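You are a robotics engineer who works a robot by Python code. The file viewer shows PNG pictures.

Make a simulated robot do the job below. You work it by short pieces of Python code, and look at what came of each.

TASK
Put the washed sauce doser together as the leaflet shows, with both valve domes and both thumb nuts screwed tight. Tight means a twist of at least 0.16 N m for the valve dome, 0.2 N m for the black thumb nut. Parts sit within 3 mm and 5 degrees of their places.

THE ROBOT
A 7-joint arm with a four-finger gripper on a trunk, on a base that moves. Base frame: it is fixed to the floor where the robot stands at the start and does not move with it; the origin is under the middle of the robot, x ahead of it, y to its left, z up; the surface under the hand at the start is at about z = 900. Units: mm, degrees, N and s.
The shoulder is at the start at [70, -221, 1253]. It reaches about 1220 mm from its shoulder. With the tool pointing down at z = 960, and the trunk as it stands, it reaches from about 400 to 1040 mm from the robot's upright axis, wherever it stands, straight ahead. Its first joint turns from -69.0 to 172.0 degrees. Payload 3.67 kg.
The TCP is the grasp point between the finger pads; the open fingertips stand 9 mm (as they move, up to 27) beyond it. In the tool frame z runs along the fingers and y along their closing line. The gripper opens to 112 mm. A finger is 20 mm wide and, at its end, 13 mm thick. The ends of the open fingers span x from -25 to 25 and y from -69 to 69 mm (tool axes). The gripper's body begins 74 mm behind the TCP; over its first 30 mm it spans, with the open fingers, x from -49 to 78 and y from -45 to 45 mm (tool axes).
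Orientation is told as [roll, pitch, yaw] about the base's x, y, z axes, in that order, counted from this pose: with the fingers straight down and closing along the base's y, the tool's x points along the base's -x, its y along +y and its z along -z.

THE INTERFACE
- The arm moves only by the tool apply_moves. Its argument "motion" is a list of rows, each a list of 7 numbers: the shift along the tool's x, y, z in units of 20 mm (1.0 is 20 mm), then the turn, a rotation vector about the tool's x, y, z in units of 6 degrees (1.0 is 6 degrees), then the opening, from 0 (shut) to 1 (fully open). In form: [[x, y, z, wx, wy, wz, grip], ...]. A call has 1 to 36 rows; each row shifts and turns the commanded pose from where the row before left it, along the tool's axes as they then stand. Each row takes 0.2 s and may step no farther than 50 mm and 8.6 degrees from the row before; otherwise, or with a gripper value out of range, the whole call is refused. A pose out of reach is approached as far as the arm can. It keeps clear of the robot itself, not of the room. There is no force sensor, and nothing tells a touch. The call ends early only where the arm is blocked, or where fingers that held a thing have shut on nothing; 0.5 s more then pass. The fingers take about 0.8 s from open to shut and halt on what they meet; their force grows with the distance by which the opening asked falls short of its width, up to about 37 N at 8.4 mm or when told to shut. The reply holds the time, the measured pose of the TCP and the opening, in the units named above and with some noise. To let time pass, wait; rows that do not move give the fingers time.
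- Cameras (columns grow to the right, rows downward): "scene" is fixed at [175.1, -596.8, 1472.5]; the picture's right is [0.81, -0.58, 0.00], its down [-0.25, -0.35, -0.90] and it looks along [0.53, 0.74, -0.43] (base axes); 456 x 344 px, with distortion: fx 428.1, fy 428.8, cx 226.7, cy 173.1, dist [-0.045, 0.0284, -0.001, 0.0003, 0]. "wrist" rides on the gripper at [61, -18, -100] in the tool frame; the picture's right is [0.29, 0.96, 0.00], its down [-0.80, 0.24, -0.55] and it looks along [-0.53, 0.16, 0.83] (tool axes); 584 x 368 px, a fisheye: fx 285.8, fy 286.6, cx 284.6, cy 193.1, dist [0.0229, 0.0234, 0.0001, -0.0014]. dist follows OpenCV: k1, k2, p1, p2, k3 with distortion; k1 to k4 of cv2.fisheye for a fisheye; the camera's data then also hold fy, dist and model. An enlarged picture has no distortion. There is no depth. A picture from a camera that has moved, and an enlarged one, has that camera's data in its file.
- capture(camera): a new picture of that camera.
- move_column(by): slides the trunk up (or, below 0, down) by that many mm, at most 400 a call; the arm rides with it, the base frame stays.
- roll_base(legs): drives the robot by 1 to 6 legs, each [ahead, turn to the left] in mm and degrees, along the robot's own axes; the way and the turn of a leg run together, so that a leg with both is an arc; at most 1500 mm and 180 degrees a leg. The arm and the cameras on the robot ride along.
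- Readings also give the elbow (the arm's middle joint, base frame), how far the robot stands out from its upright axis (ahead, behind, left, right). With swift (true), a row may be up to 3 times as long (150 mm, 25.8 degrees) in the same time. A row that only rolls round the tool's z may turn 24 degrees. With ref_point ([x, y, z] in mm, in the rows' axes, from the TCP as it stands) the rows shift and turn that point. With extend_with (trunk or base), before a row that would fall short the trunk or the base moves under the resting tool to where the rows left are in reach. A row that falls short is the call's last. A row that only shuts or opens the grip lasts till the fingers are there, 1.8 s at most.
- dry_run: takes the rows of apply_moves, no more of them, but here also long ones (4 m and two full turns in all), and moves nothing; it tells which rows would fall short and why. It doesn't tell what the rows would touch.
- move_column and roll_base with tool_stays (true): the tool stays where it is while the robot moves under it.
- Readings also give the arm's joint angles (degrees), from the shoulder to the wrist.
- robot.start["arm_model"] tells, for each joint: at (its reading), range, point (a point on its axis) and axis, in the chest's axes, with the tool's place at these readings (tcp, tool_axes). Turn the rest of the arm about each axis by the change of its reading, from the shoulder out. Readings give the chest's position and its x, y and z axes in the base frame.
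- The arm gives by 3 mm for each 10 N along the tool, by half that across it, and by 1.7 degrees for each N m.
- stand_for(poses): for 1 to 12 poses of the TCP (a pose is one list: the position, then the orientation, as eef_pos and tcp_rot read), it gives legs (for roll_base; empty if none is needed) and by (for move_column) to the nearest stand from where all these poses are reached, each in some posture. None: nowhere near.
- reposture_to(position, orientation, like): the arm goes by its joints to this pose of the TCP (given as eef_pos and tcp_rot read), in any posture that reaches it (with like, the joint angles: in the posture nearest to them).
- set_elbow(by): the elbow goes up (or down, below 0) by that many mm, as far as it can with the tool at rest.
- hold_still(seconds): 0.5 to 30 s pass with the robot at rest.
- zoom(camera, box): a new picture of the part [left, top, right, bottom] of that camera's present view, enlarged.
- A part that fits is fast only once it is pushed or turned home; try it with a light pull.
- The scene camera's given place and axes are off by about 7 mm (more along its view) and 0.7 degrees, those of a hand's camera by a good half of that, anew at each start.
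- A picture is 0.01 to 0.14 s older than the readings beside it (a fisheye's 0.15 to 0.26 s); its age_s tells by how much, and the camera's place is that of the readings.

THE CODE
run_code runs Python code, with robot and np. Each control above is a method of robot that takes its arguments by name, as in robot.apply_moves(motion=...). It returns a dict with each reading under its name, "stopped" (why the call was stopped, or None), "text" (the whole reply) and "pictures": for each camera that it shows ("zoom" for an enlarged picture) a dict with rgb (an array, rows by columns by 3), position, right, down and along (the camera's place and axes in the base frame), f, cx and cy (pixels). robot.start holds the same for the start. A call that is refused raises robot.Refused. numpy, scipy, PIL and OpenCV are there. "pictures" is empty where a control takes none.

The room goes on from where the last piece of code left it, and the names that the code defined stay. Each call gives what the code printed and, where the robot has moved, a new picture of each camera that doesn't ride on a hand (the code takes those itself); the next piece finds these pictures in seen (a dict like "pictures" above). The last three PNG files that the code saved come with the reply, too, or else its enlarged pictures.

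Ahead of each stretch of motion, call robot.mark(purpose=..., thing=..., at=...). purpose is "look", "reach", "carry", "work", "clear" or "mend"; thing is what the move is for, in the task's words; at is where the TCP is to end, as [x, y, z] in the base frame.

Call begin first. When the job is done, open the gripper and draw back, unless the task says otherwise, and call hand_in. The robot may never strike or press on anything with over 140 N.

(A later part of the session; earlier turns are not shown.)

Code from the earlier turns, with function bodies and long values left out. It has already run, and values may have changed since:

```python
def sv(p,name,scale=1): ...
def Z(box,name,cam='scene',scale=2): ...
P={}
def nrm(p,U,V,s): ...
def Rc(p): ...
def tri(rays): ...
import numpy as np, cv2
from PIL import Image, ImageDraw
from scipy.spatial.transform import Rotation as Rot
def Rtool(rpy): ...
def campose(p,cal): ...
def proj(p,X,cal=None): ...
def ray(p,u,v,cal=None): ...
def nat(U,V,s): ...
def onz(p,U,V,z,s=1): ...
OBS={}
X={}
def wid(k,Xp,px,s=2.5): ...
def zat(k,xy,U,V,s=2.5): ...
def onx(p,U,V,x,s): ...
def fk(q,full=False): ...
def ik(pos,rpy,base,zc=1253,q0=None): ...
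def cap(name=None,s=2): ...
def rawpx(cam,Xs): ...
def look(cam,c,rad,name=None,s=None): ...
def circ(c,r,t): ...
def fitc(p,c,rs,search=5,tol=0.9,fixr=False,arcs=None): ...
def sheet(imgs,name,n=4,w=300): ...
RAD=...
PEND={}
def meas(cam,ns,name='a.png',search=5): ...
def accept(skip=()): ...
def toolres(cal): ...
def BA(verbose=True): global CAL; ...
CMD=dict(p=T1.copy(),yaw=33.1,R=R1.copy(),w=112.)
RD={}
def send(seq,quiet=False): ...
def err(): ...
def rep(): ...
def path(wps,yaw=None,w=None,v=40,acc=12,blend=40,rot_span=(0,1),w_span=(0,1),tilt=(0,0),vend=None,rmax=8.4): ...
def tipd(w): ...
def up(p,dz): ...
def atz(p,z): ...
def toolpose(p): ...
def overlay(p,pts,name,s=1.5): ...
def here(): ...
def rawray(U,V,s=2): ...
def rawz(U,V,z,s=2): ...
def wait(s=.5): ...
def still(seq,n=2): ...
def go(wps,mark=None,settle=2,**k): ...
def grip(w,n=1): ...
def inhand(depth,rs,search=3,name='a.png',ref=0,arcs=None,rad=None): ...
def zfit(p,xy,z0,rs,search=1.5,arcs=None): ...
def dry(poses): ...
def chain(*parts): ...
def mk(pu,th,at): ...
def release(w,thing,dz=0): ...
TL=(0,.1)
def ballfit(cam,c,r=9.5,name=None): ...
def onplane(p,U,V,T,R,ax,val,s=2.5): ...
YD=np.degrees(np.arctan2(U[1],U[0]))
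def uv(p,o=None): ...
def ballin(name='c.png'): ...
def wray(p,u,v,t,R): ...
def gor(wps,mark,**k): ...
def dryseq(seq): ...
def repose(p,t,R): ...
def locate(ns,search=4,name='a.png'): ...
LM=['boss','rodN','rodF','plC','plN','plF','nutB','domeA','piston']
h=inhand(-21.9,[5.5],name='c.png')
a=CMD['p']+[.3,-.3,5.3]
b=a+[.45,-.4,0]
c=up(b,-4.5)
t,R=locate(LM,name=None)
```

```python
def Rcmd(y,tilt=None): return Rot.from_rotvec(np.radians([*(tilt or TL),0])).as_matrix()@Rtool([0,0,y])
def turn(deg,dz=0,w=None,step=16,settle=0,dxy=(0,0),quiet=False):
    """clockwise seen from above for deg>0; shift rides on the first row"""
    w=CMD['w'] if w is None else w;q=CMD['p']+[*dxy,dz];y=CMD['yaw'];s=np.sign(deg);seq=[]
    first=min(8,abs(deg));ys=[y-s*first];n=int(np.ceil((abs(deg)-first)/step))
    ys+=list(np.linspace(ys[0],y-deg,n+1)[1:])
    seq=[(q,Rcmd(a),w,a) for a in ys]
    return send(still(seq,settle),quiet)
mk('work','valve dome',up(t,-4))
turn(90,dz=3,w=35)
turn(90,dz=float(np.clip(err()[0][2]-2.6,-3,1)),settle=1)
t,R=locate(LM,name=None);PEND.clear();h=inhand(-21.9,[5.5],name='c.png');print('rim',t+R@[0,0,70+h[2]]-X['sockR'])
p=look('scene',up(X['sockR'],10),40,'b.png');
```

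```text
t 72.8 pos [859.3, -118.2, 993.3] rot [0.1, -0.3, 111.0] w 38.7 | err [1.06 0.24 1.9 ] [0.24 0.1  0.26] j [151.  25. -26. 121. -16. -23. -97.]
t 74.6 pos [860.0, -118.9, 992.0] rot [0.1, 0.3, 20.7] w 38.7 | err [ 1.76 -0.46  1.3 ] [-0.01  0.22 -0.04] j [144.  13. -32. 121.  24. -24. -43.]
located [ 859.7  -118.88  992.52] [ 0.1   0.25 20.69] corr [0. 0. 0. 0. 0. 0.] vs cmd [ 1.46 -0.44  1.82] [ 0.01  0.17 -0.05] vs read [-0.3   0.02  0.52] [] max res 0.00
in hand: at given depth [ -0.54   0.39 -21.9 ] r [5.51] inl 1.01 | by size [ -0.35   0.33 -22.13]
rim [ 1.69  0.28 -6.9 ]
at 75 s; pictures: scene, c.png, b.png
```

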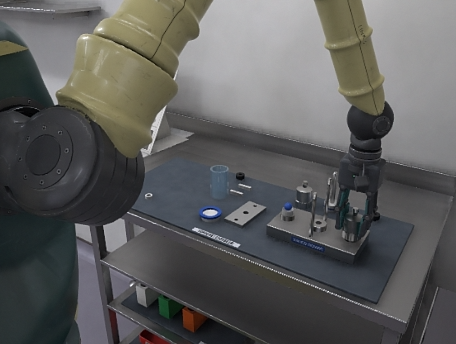

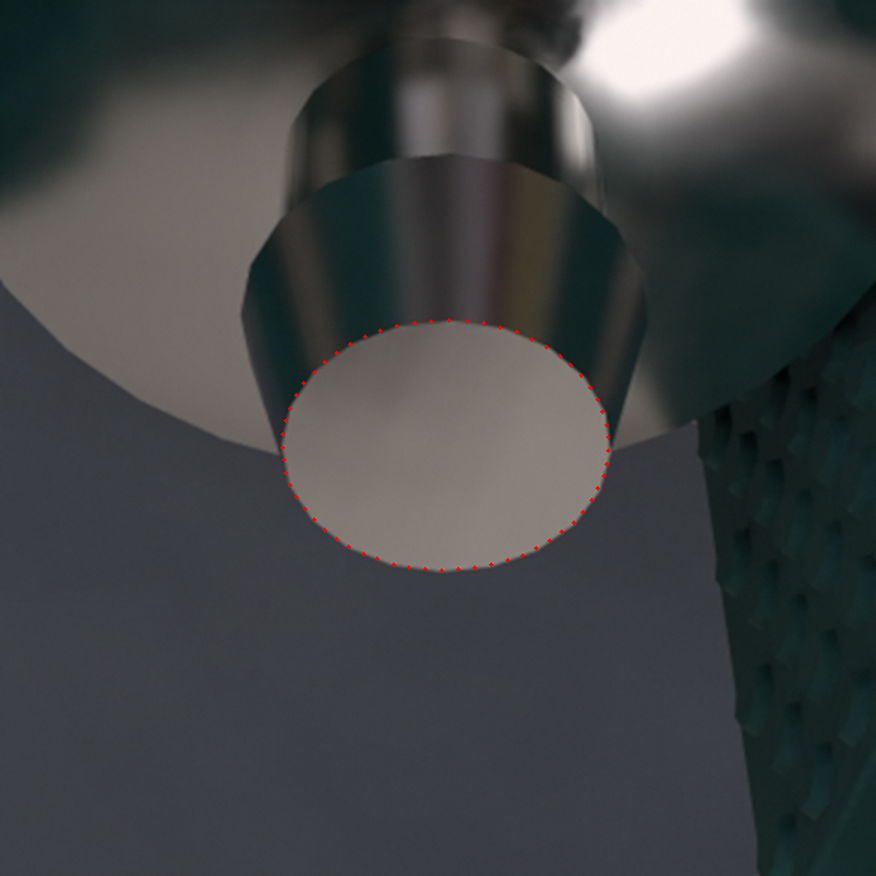

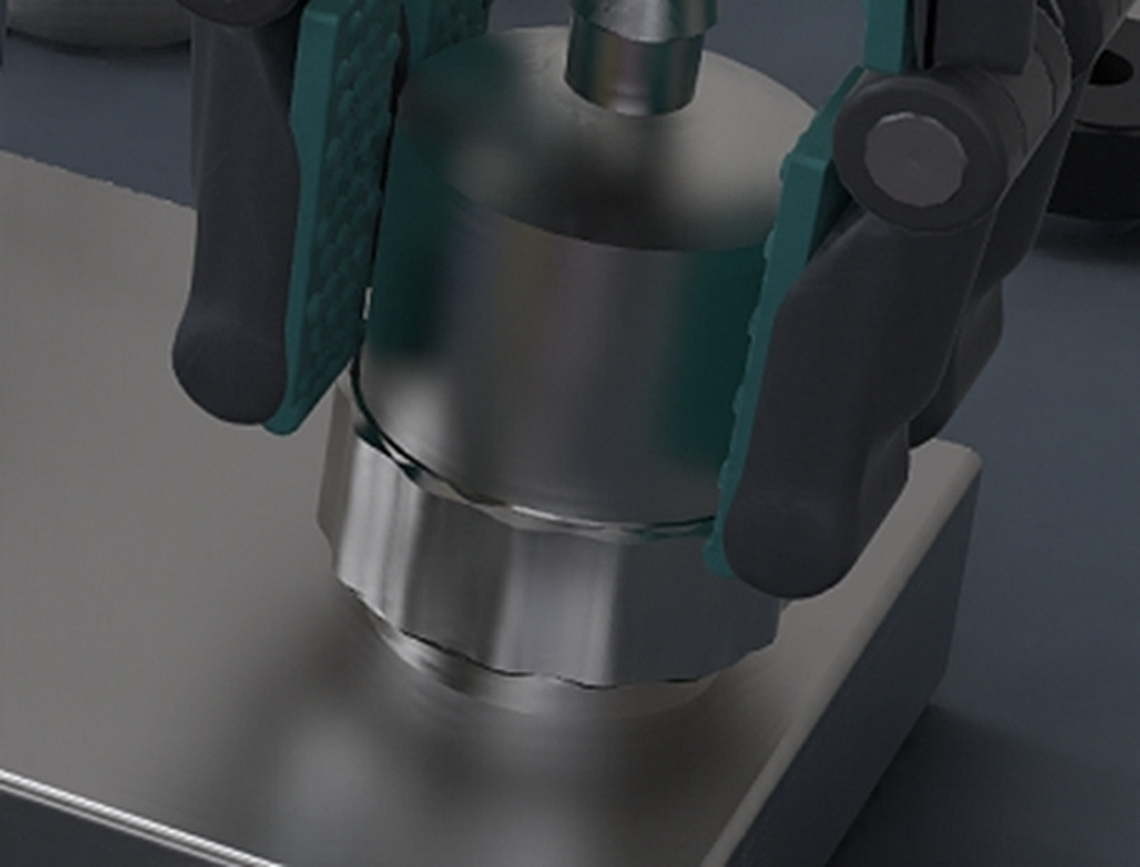

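```python
def topz(xy,z0,rs=[5.5],name=None):
    p=look('scene',atz(xy,z0),max(rs[0]+8,20));q,im=zfit(p,xy,z0,rs,search=4)
    if name: im.save(name)
    return q[2]
def allowed(): return RD.get("joints allow a turn about the tool's z of")
print(allowed());zt=topz(X['sockR'],1016)
for i in range(2):
    turn(90,dz=-.8,step=12,settle=0);print(allowed())
    if err()[1][2]>0.8: break
zt=topz(X['sockR'],zt-1.3,name='a.png')
p=look('scene',up(X['sockR'],10),40,'b.png');
```

```text
[250.0, -210.0]
zfit [ 857.89 -119.3  1015.77] side 0.18 r [5.48] inl 0.95
t 76.5 pos [859.3, -119.7, 992.9] rot [0.0, 0.3, -69.3] w 38.7 | err [ 1.06 -1.26  3.  ] [ 0.28  0.01 -0.04] j [133.  -1. -42. 121.  58. -36.  19.]
[160.0, -300.0]
t 78.5 pos [859.5, -118.5, 992.1] rot [-0.1, -0.3, -159.6] w 38.7 | err [ 1.26 -0.06  3.  ] [-0.01  0.22 -0.34] j [122. -11. -53. 121.  72. -51. 100.]
[70.0, -360.0]
zfit [ 857.9  -119.32 1014.53] side 0.2 r [5.48] inl 0.96
at 78 s; pictures: scene, a.png, b.png
```

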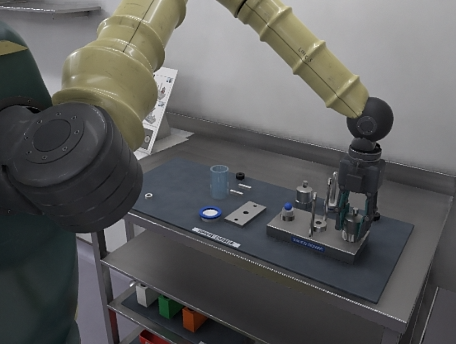

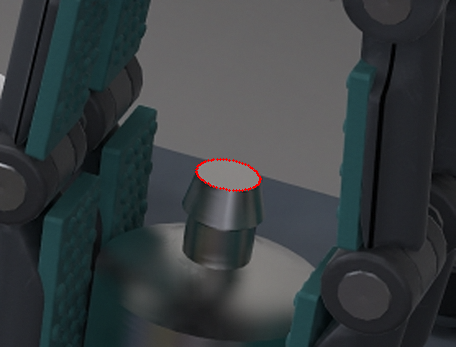

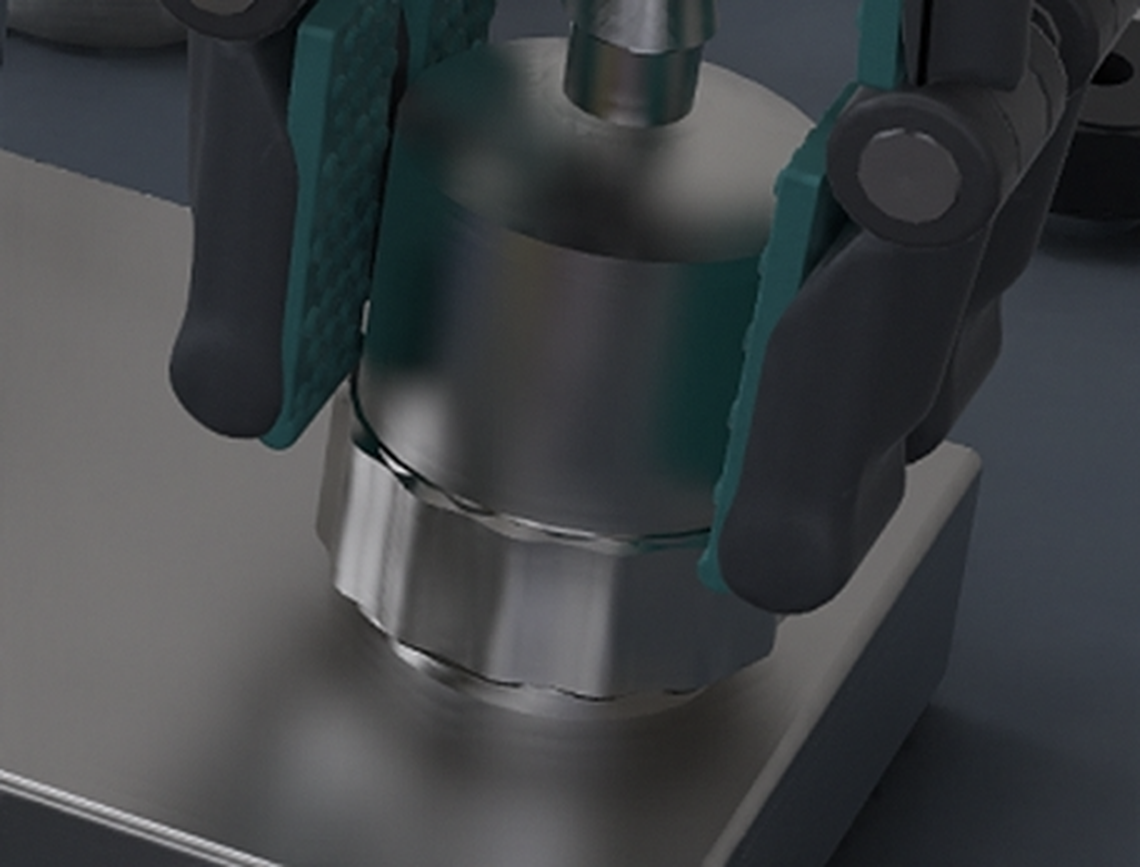

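```python
turn(40,dz=0,step=16)
def rewind(deg,wopen,wclose,dz=0,step=23,thing='valve dome'):
    q=up(CMD['p'],dz);y=CMD['yaw'];n=int(np.ceil(deg/step))
    mk('reach',thing,q)
    send([(q,CMD['R'],CMD['w'],y),(q,CMD['R'],wopen,y)]+[(q,Rcmd(a),wopen,a) for a in np.linspace(y,y+deg,n+1)[1:]]);print(allowed())
    if wclose: grip(wclose,0)
rewind(390,49,None,dz=2)
t,R=locate(LM,name=None);PEND.clear();print(X['sockR']-t)
zt=topz(X['sockR'],zt,name='a.png')
```

```text
t 79.4 pos [859.4, -118.5, 991.8] rot [-0.1, -0.3, 160.8] w 38.7 | err [ 1.16 -0.06  2.7 ] [0.19 0.15 0.06] j [119. -13. -56. 121.  75. -54. 138.]
t 83.9 pos [859.3, -119.1, 990.4] rot [0.1, 0.0, -168.8] w 49.6 | err [ 1.06 -0.66 -0.7 ] [-0.1  -0.12  0.46] j [ 156.   37.  -20.  121.  -49.  -31. -149.]
[360.0, -40.0]
located [ 859.   -118.49  989.8 ] [   0.08   -0.01 -168.84] corr [ 1.08  2.18 -2.23  0.02 -0.03 -0.03] vs cmd [ 0.76 -0.05 -1.3 ] [-0.08 -0.11  0.42] vs read [-0.3   0.61 -0.6 ] ['boss', 'rodF'] max res 0.01
[ -1.22  -0.67 -38.25]
zfit [ 857.9  -119.32 1014.23] side 0.2 r [5.49] inl 0.97
at 84 s; pictures: scene, a.png
```

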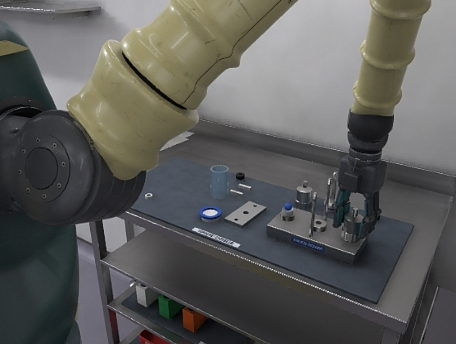

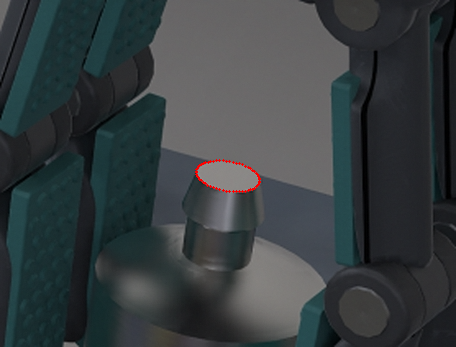

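```python
mk('work','valve dome',up(t,-1.2))
send([(CMD['p']+[-.3,-.2,1.5],CMD['R'],35,CMD['yaw'])])
for i in range(3):
    turn(130,dz=-.9,step=18)
    z2=topz(X['sockR'],zt-.9,name='a.png');dzz=zt-z2;zt=z2
    if err()[1][2]>0.8 or dzz<.75: break
print(allowed());p=look('scene',up(X['sockR'],10),40,'b.png');
```

```text
t 84.3 pos [858.4, -119.0, 990.4] rot [0.1, -0.1, -169.2] w 38.9 | err [ 0.46 -0.36 -2.2 ] [-0.12 -0.02  0.06] j [ 156.   37.  -20.  121.  -49.  -31. -149.]
t 86.7 pos [859.0, -117.5, 990.5] rot [0.0, 0.0, 60.5] w 38.9 | err [ 1.06  1.14 -1.2 ] [-0.   -0.1  -0.24] j [146.  18. -29. 121.   8. -22. -69.]
zfit [ 857.91 -119.34 1013.33] side 0.22 r [5.47] inl 0.97
t 88.7 pos [858.9, -117.4, 990.5] rot [0.0, -0.2, -69.2] w 38.4 | err [ 0.96  1.24 -0.3 ] [-0.19 -0.17  0.06] j [132.  -2. -43. 121.  59. -37.  18.]
zfit [ 854.99 -115.21 1012.67] side 4.84 r [5.49] inl 0.32
[160.0, -300.0]
at 89 s; pictures: scene, a.png, b.png
```

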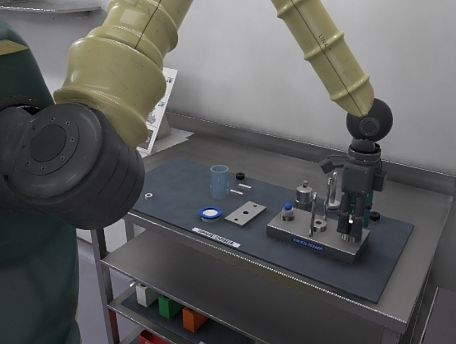

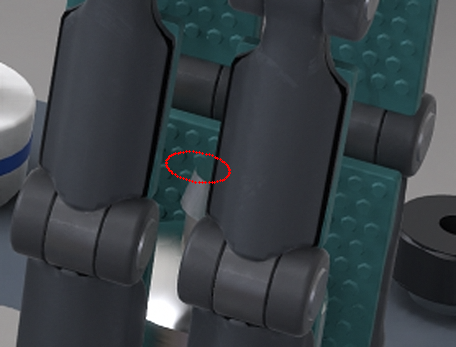

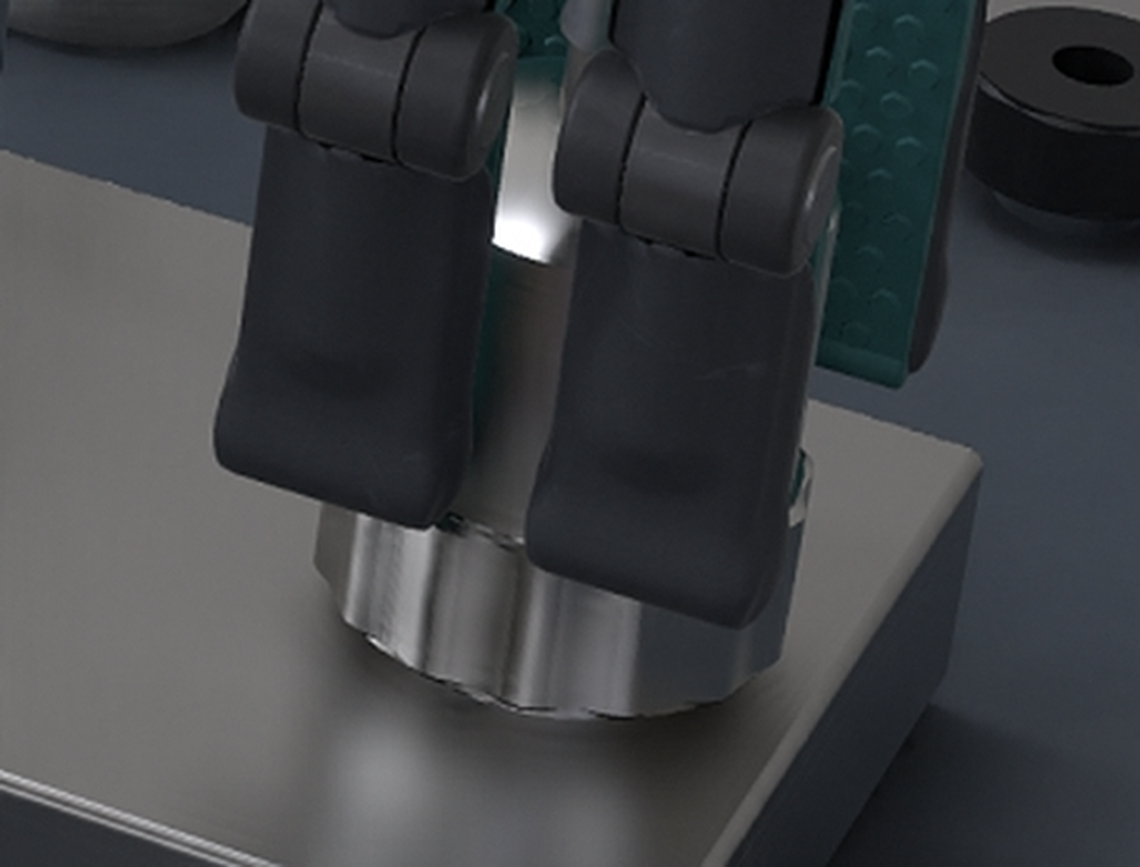

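```python
turn(110,dz=-1.4,step=18)
zt=topz(X['sockR'],1011.7,name='a.png')
print(allowed());p=look('scene',up(X['sockR'],10),40,'b.png');
```

```text
t 90.5 pos [859.0, -117.5, 990.0] rot [-0.1, -0.2, -179.6] w 38.4 | err [1.06 1.14 0.6 ] [ 0.1   0.1  -0.34] j [120. -12. -55. 121.  74. -53. 118.]
zfit [ 857.9  -119.33 1011.66] side 0.2 r [5.5] inl 1.00
[50.0, -360.0]
at 91 s; pictures: scene, a.png, b.png
```

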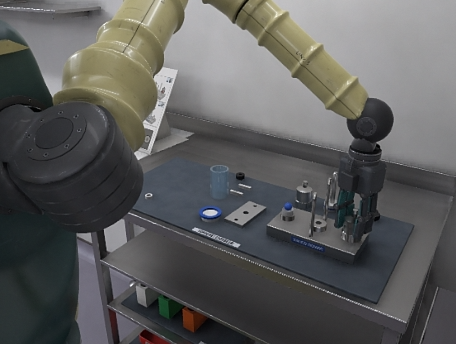

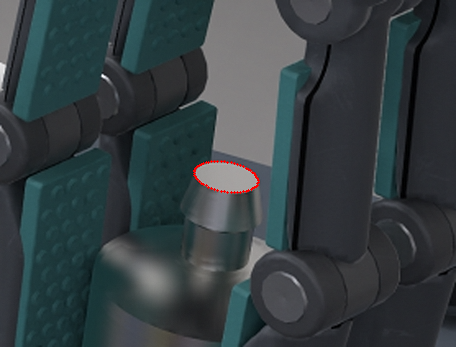

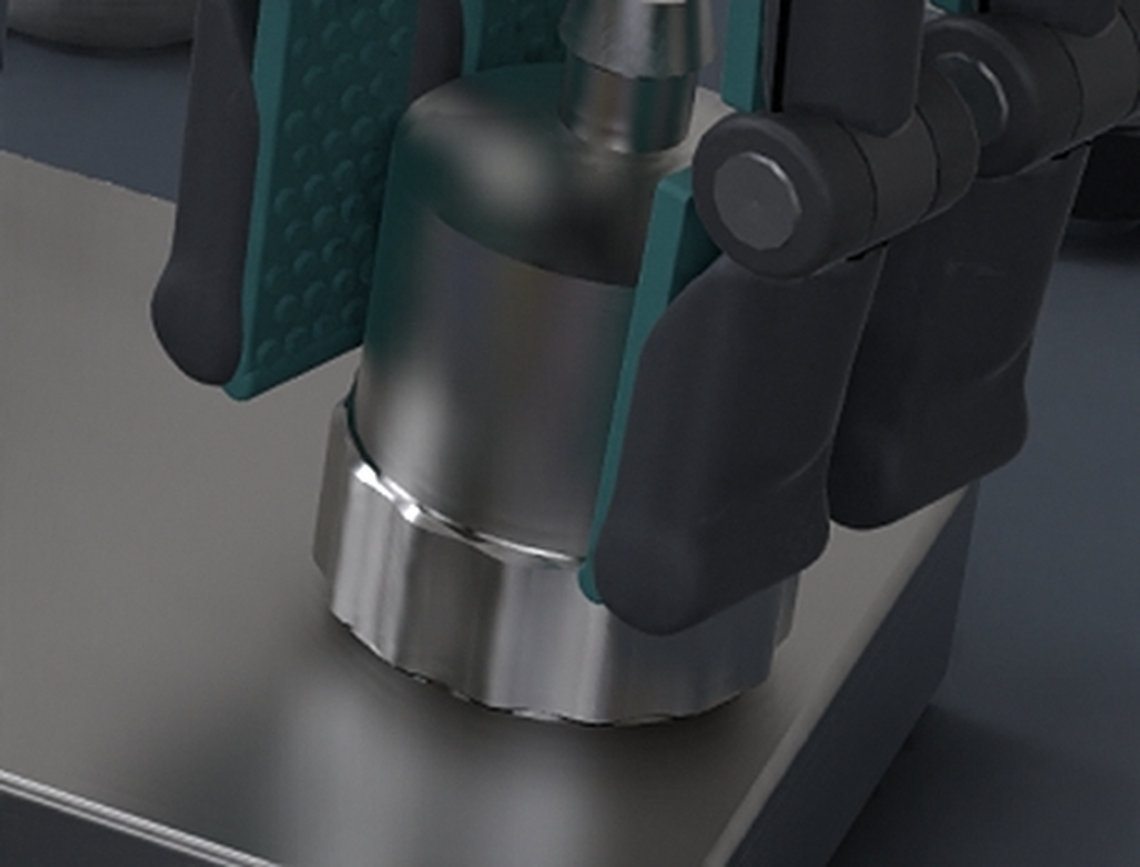

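```python
rewind(360,49,None,dz=.3)
mk('work','valve dome',up(CMD['p'],-2))
grip(35,0)
turn(150,dz=-1.5,step=18,settle=1)
z2=topz(X['sockR'],zt-1.04,name='a.png');print(zt-z2);zt=z2
p=look('scene',up(X['sockR'],10),40,'b.png');
```

```text
t 95.5 pos [858.9, -119.7, 986.6] rot [0.2, -0.2, -179.6] w 49.2 | err [ 0.96 -1.06 -3.1 ] [-0.2   0.1  -0.34] j [ 155.   35.  -21.  121.  -44.  -29. -142.]
[360.0, -50.0]
t 96.3 pos [859.5, -119.3, 988.8] rot [0.0, -0.2, -179.5] w 38.8 | err [ 1.56 -0.66 -0.9 ] [-0.    0.1  -0.24] j [ 155.   35.  -21.  121.  -44.  -29. -142.]
t 98.5 pos [859.6, -119.0, 988.4] rot [-0.1, 0.2, 30.6] w 38.4 | err [ 1.66 -0.36  0.2 ] [-0.19  0.02 -0.14] j [144.  14. -32. 121.  23. -23. -52.]
zfit [ 857.99 -119.46 1010.69] side 0.36 r [5.5] inl 0.97
0.9723852781869482
at 99 s; pictures: scene, a.png, b.png
```

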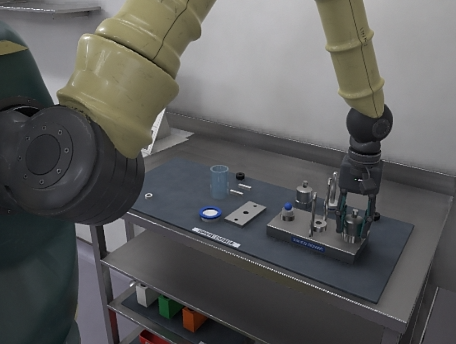

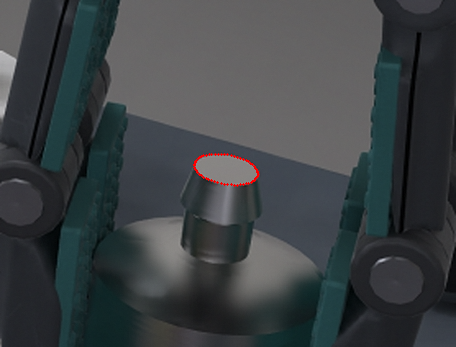

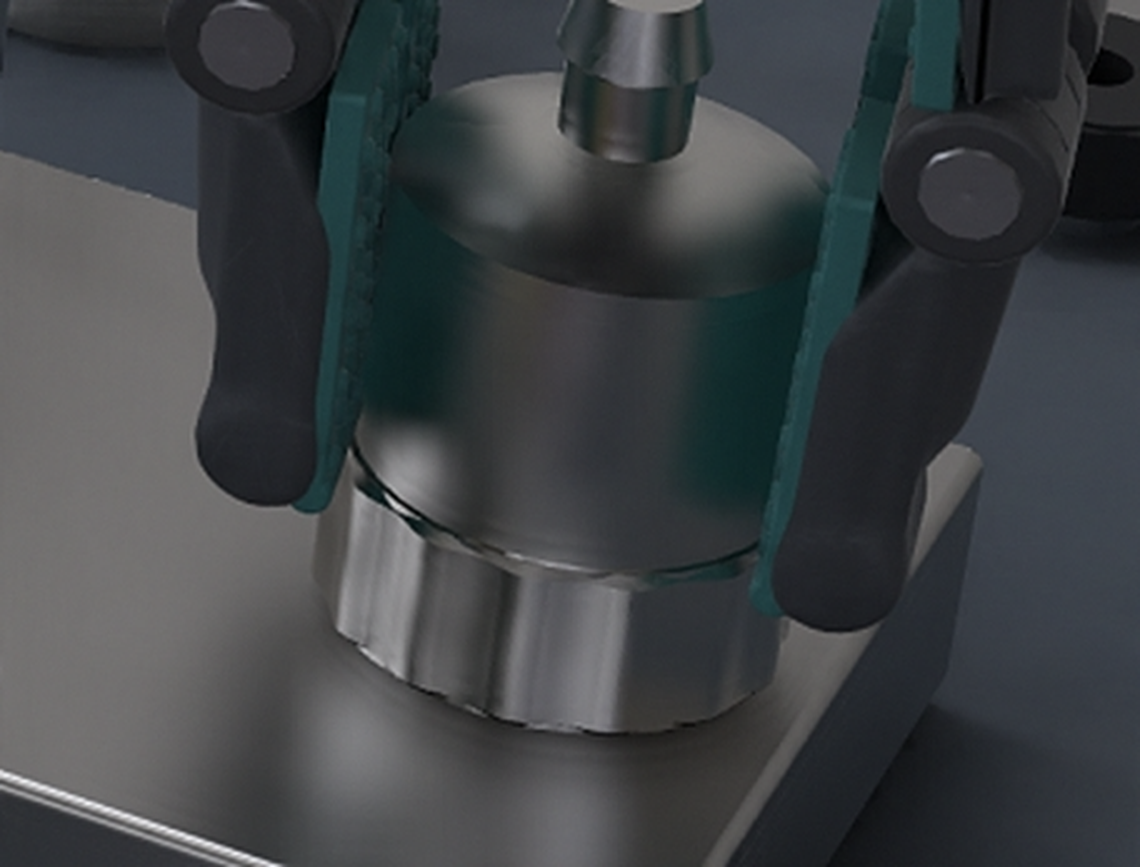

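```python
def handpic(depth,rad,x=0):
    t_,R_=toolpose(cap());return Image.fromarray(look('wrist',t_+R_@[x,0,depth],rad)['rgb'])
ims=[handpic(30,22,12)]
for i in range(3):
    turn(40,dz=-.3,step=12,settle=0);ims.append(handpic(30,22,12))
    if err()[1][2]>0.45: break
sheet(ims,'a.png',2,500);print(CMD['yaw'])
p=look('scene',up(X['sockR'],10),40,'b.png');
```

```text
t 99.7 pos [859.7, -119.0, 988.1] rot [0.0, 0.3, -9.5] w 38.4 | err [ 1.76 -0.36  0.2 ] [ 0.05  0.2  -0.24] j [140.   8. -36. 121.  40. -27. -27.]
t 100.8 pos [857.5, -118.4, 986.5] rot [0.0, 0.0, -49.5] w 38.4 | err [-0.44  0.24 -1.1 ] [-0.   -0.1  -0.24] j [135.   2. -40. 121.  55. -33.   1.]
t 102.0 pos [857.5, -118.4, 986.3] rot [0.1, 0.2, -89.4] w 38.4 | err [-0.44  0.24 -1.  ] [ 0.2  -0.2  -0.14] j [130.  -4. -45. 121.  64. -40.  34.]
-89.2616164427431
at 102 s; pictures: scene, a.png, b.png
```

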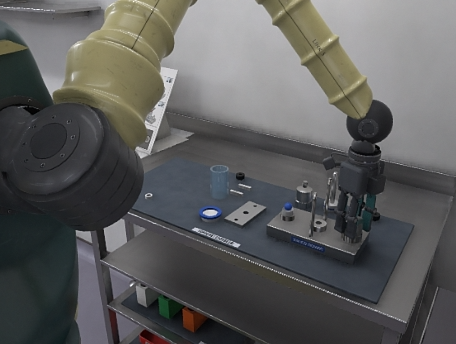

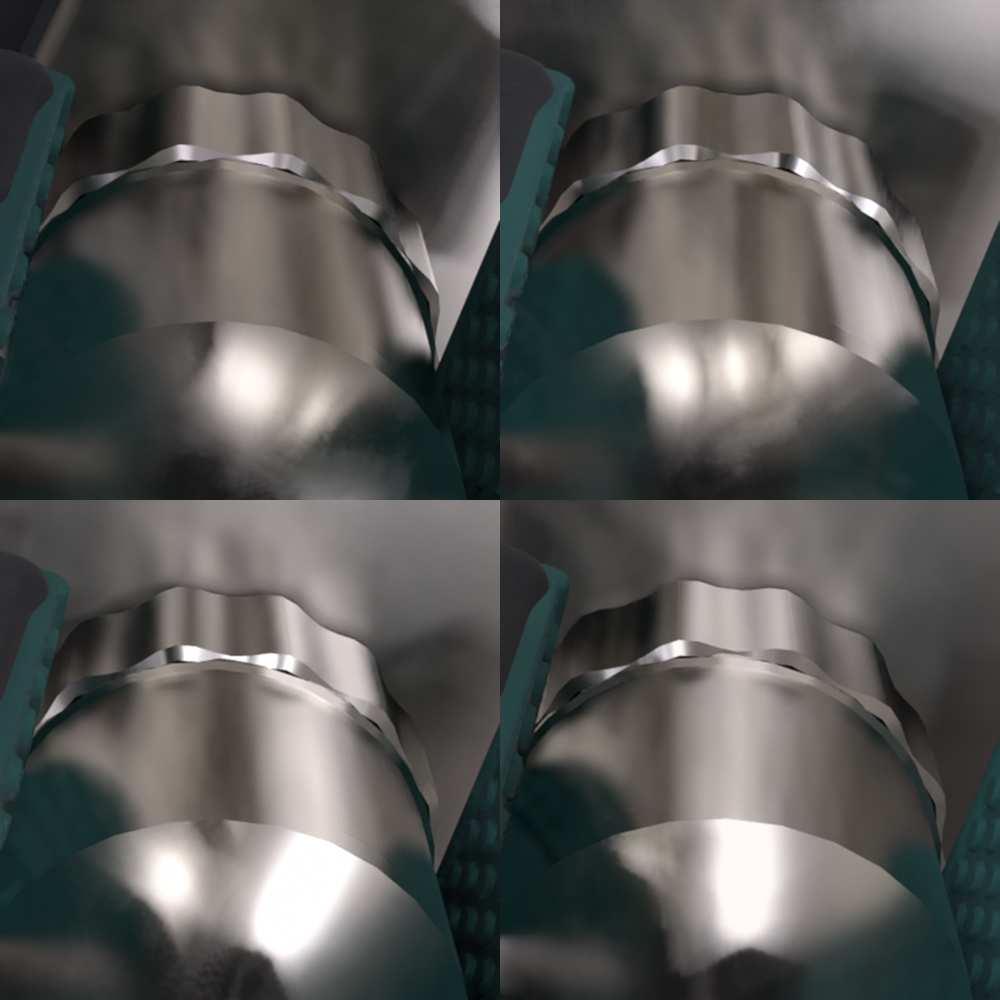

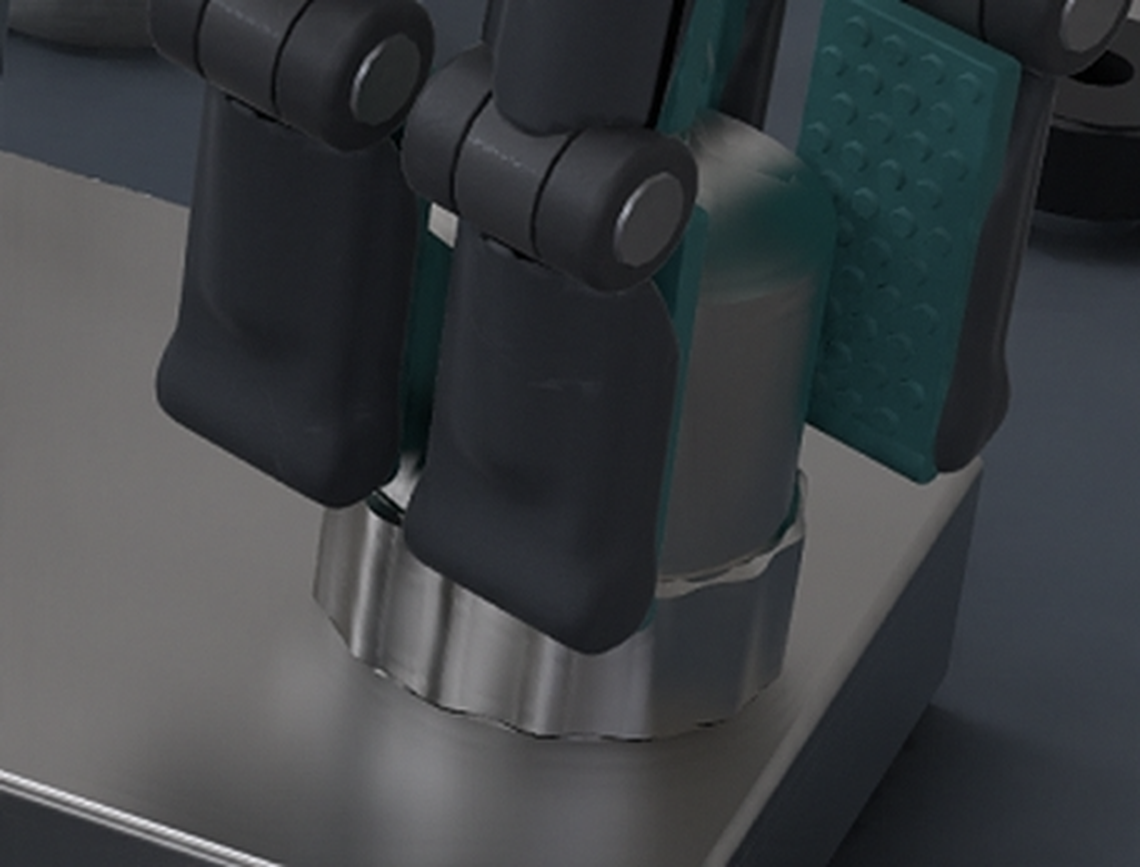

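```python
ims=[handpic(30,22,12)]
for i in range(7):
    turn(15,dz=-.1,step=8,settle=0);ims.append(handpic(30,22,12))
    if err()[1][2]>0.3: break
sheet(ims,'a.png',4,300);print(CMD['yaw'])
p=look('scene',up(X['sockR'],10),40,'b.png');
```

```text
t 102.7 pos [857.5, -118.4, 986.2] rot [0.0, 0.0, -104.4] w 38.4 | err [-0.44  0.24 -1.  ] [-0.   -0.1  -0.14] j [127.  -6. -48. 121.  67. -43.  47.]
t 103.4 pos [857.5, -118.5, 986.1] rot [-0.1, 0.0, -119.3] w 38.4 | err [-0.44  0.14 -1.  ] [ 0.05 -0.01 -0.04] j [126.  -8. -49. 121.  69. -46.  61.]
t 104.1 pos [857.5, -118.5, 986.0] rot [-0.2, -0.2, -133.6] w 39.4 | err [-0.44  0.14 -1.  ] [-0.    0.18  0.66] j [124.  -9. -51. 121.  71. -48.  74.]
-134.2616164427431
at 104 s; pictures: scene, a.png, b.png
```

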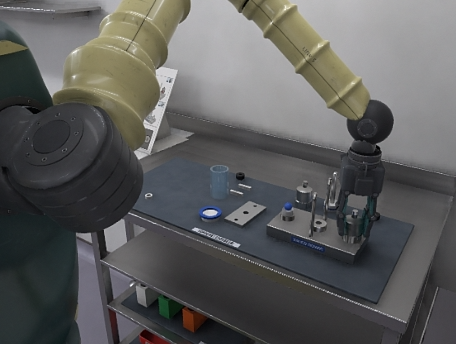

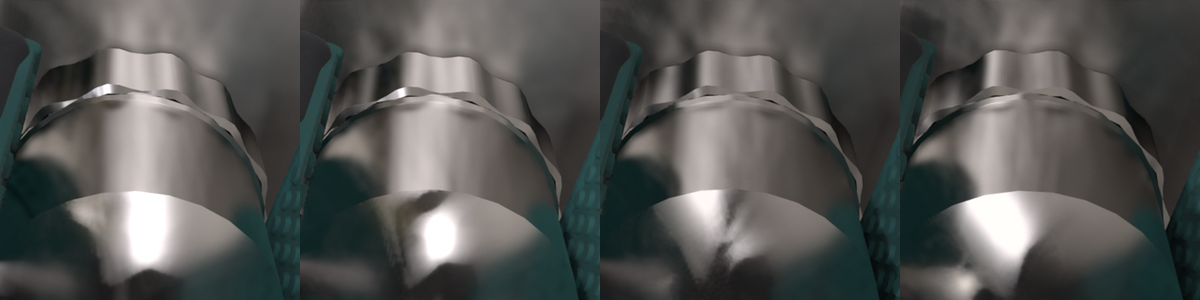

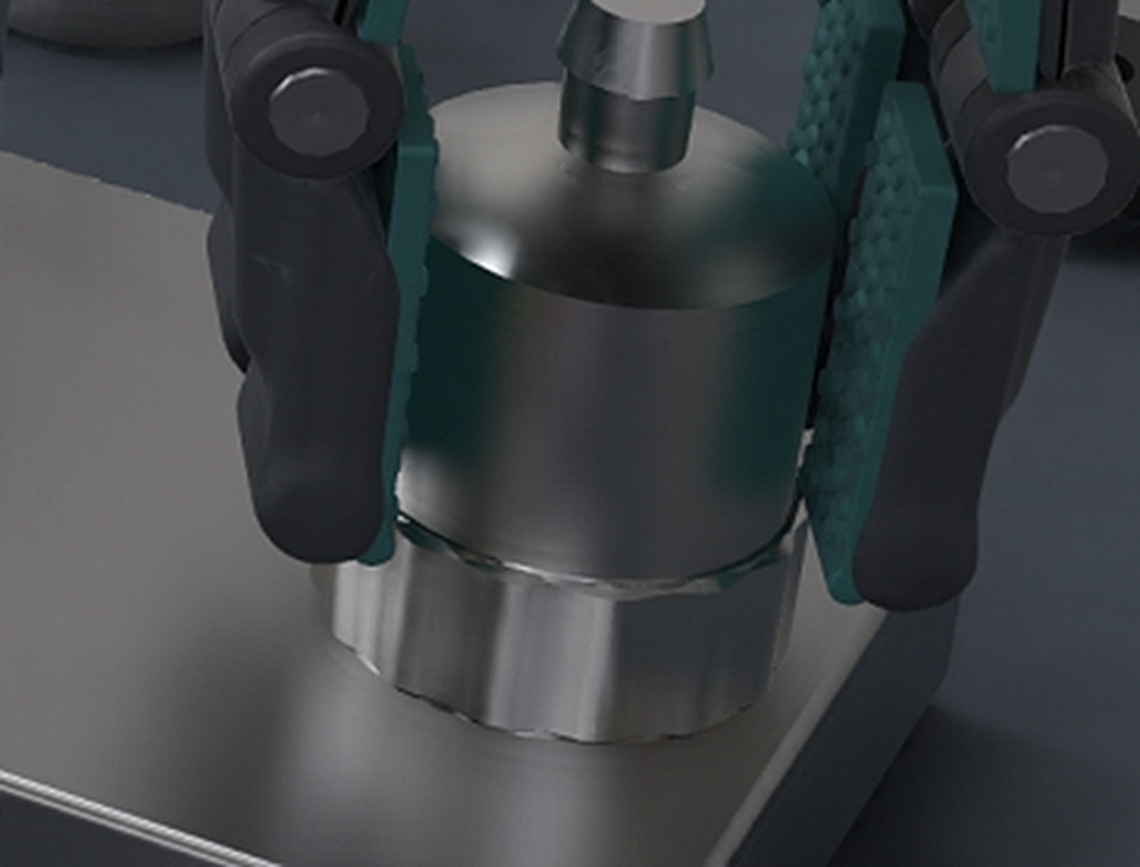

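```python
release(52,'valve dome')
zt=topz(X['sockR'],1009.6);X['domeR']=atz(X['sockR'],zt);RAD['domeR']=[5.5]
meas('scene',['boss','rodN','rodF'],'c.png',2);PEND.clear()
tg=atz(X['domeA'],958.5)-[0.3,-.8,0.5]
go([atz(CMD['p'],1100),atz(tg,1100),atz(tg,1015)],('reach','valve dome'),yaw=YD+10,w=58,rot_span=(.1,1),w_span=(.2,.7),blend=40,tilt=TL)
t,R=locate(['boss','domeA','rodN','rodF','nutB','plC','plF','piston','domeR','nutA']);PEND.clear();print(atz(X['domeA'],958.5)-t);cap('b.png');
```

```text
t 104.8 pos [859.6, -121.3, 985.9] rot [-0.2, -0.1, -134.4] w 52.7 | err [ 1.66 -2.66 -1.1 ] [ 0.07  0.11 -0.14] j [124.  -9. -51. 121.  71. -48.  75.]
zfit [ 858.01 -119.47 1009.56] side 0.39 r [5.5] inl 0.97
boss [829.91 -46.86 952.77] d [ 0.06 -0.35] r [6.91] rms 0.06 inl 1.01
rodN [ 790.96  -61.72 1048.25] d [ 0.47 -0.68] r [2.95] rms 0.08 inl 0.93
rodF [ 869.14  -31.81 1048.36] d [-0.02 -0.53] r [2.98] rms 0.07 inl 0.92
t 110.2 pos [919.6, 84.3, 1013.5] rot [-0.1, -0.1, 30.5] w 58.3 | err [ 2.5  -2.69 -1.5 ] [-0.04 -0.24 -0.24] j [138.  -1. -20. 108.  25. -34. -34.]
located [ 917.43   84.75 1014.78] [-0.05 -0.03 30.61] corr [-0.82 -0.02  0.81  0.06  0.06  0.1 ] vs cmd [ 0.33 -2.23 -0.22] [-0.03 -0.16 -0.13] vs read [-2.17  0.45  1.28] ['domeA', 'nutB', 'plC', 'plF', 'piston', 'nutA'] max res 0.05
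[ -0.03   1.43 -56.28]
at 110 s; pictures: scene, c.png, a.png, b.png
```

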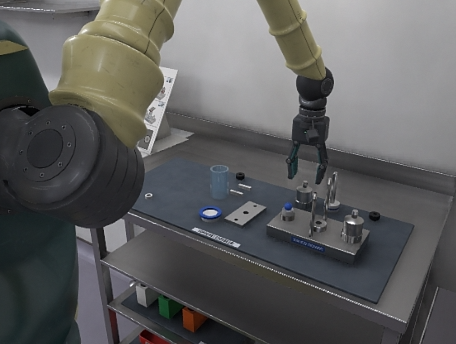

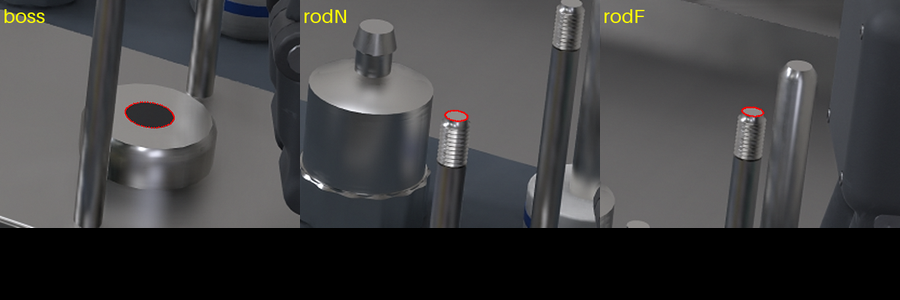

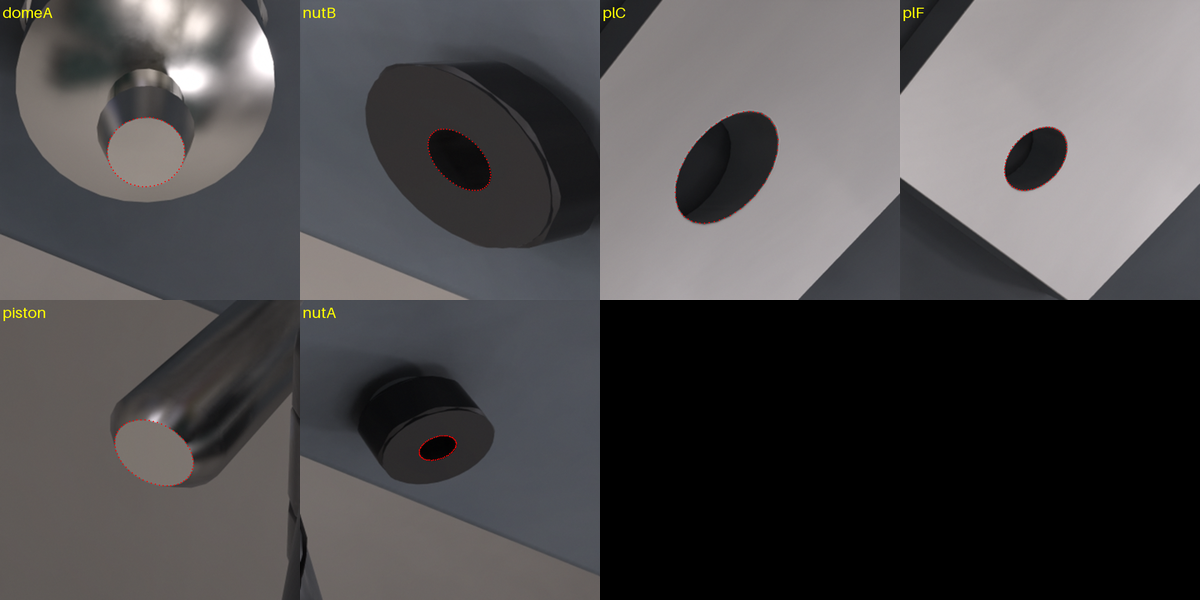

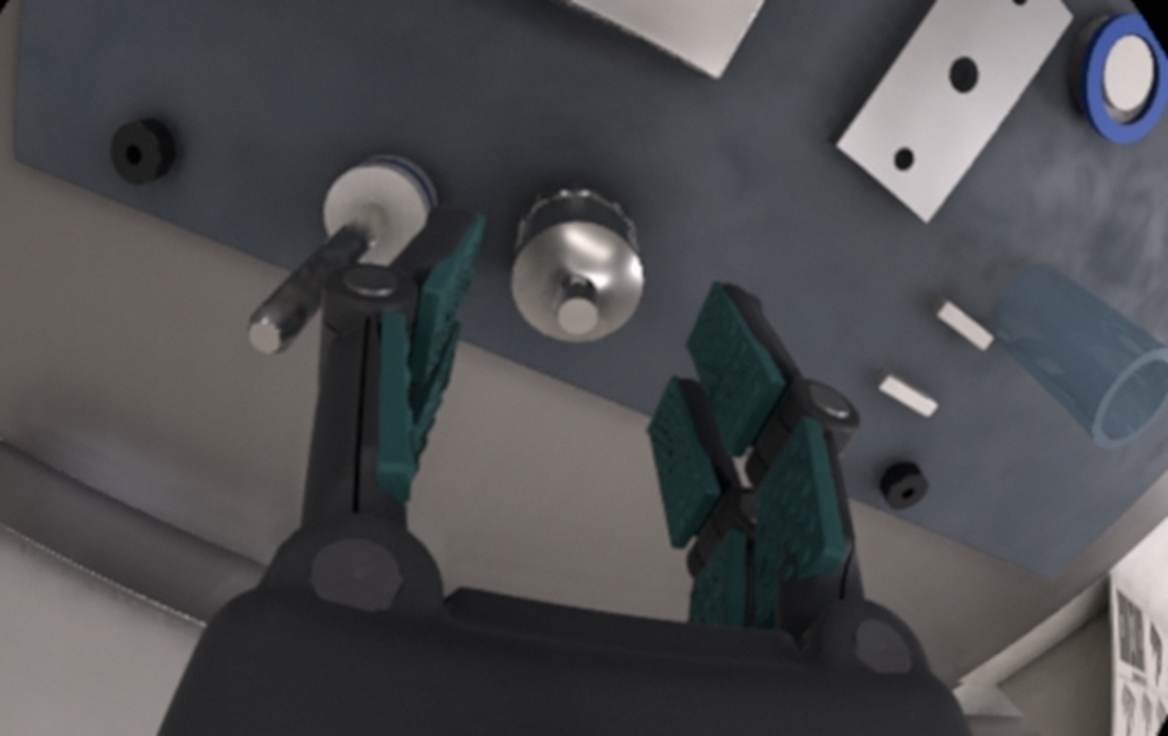

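```python
sh=atz(X['domeA'],958.5)-t
go([CMD['p']+[sh[0],sh[1],-15],CMD['p']+sh],('reach','valve dome'),tilt=TL,acc=8,v=20,blend=3,settle=0)
grip(31,0);assert 37<RD['grip_width']<41
tg=atz(X['sockL'],951.6+14+50)-[0.3,-1,0.3]
wp=[atz(CMD['p'],1055),atz(tg,1055),tg];kw=dict(blend=35,tilt=TL,v=25,vend=6,acc=9,yaw=YD+175,rot_span=(.08,.92))
d=dryseq(path(wp,**kw));print(d);assert 'every row' in d
go(wp,('carry','valve dome'),**kw);print(allowed())
REF={}
for (k,n),u_ in OBS.items():
    if P[k]['cam']=='scene' and n in('boss','rodN','rodF','sockL','sockR'): REF[n]=onz(P[k],*u_,X[n][2]);print('first seen',n,REF[n])
meas('scene',['boss','rodN','rodF','domeR'],'x.png',2);PEND.clear()
DL=['boss','rodN','rodF','domeR']
t,R=locate(DL+['plC','plN','plF','gasket']);PEND.clear();h=inhand(-20,[5.5],name='c.png');print(X['sockL']-(t+R@[0,0,70+h[2]]))
p=look('scene',up(X['sockL'],20),40,'b.png');
```

```text
t 111.8 pos [919.1, 85.9, 956.9] rot [-0.1, 0.0, 30.5] w 58.3 | err [ 2.03 -2.52 -1.82] [-0.09 -0.15 -0.24] j [133.   1. -19. 107.  27. -29. -35.]
t 113.1 pos [918.9, 86.1, 957.1] rot [0.0, 0.0, 30.5] w 38.4 | err [ 1.83 -2.32 -1.62] [-0.   -0.1  -0.24] j [133.   1. -19. 108.  27. -29. -35.]
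every row is in reach
t 119.0 pos [802.4, 26.5, 1013.6] rot [0.0, -0.2, -164.7] w 38.4 | err [ 0.92 -0.35 -1.7 ] [-0.05  0.09 -0.44] j [ 152.   26.   -6.  126.  -45.  -29. -139.]
[250.0, -50.0]
first seen rodF [ 868.99  -31.46 1048.36]
first seen rodN [ 791.06  -61.31 1048.25]
first seen sockL [801.9   26.15 951.62]
first seen boss [829.8  -46.53 952.77]
first seen sockR [ 857.64 -119.18  951.55]
boss [829.92 -46.86 952.77] d [ 0.07 -0.35] r [6.91] rms 0.06 inl 1.01
rodN [ 790.96  -61.72 1048.25] d [ 0.48 -0.68] r [2.95] rms 0.07 inl 0.94
rodF [ 869.09  -31.85 1048.36] d [-0.07 -0.57] r [2.99] rms 0.08 inl 0.93
domeR [ 858.02 -119.47 1009.56] d [ 0.23 -0.31] r [5.5] rms 0.07 inl 0.97
located [ 802.13   25.42 1014.95] [  -0.07   -0.27 -164.73] corr [ 1.19 -1.08  0.24 -0.04  0.08  0.07] vs cmd [ 0.64 -1.43 -0.35] [-0.    0.18 -0.47] vs read [-0.27 -1.08  1.35] ['boss', 'rodF', 'domeR', 'plC', 'plN', 'plF', 'gasket'] max res 0.05
in hand: at given depth [ -0.13   0.03 -20.  ] r [5.47] inl 0.83 | by size [ -0.46   0.13 -19.59]
[ -0.1    0.43 -12.92]
at 119 s; pictures: scene, a.png, c.png, b.png
```

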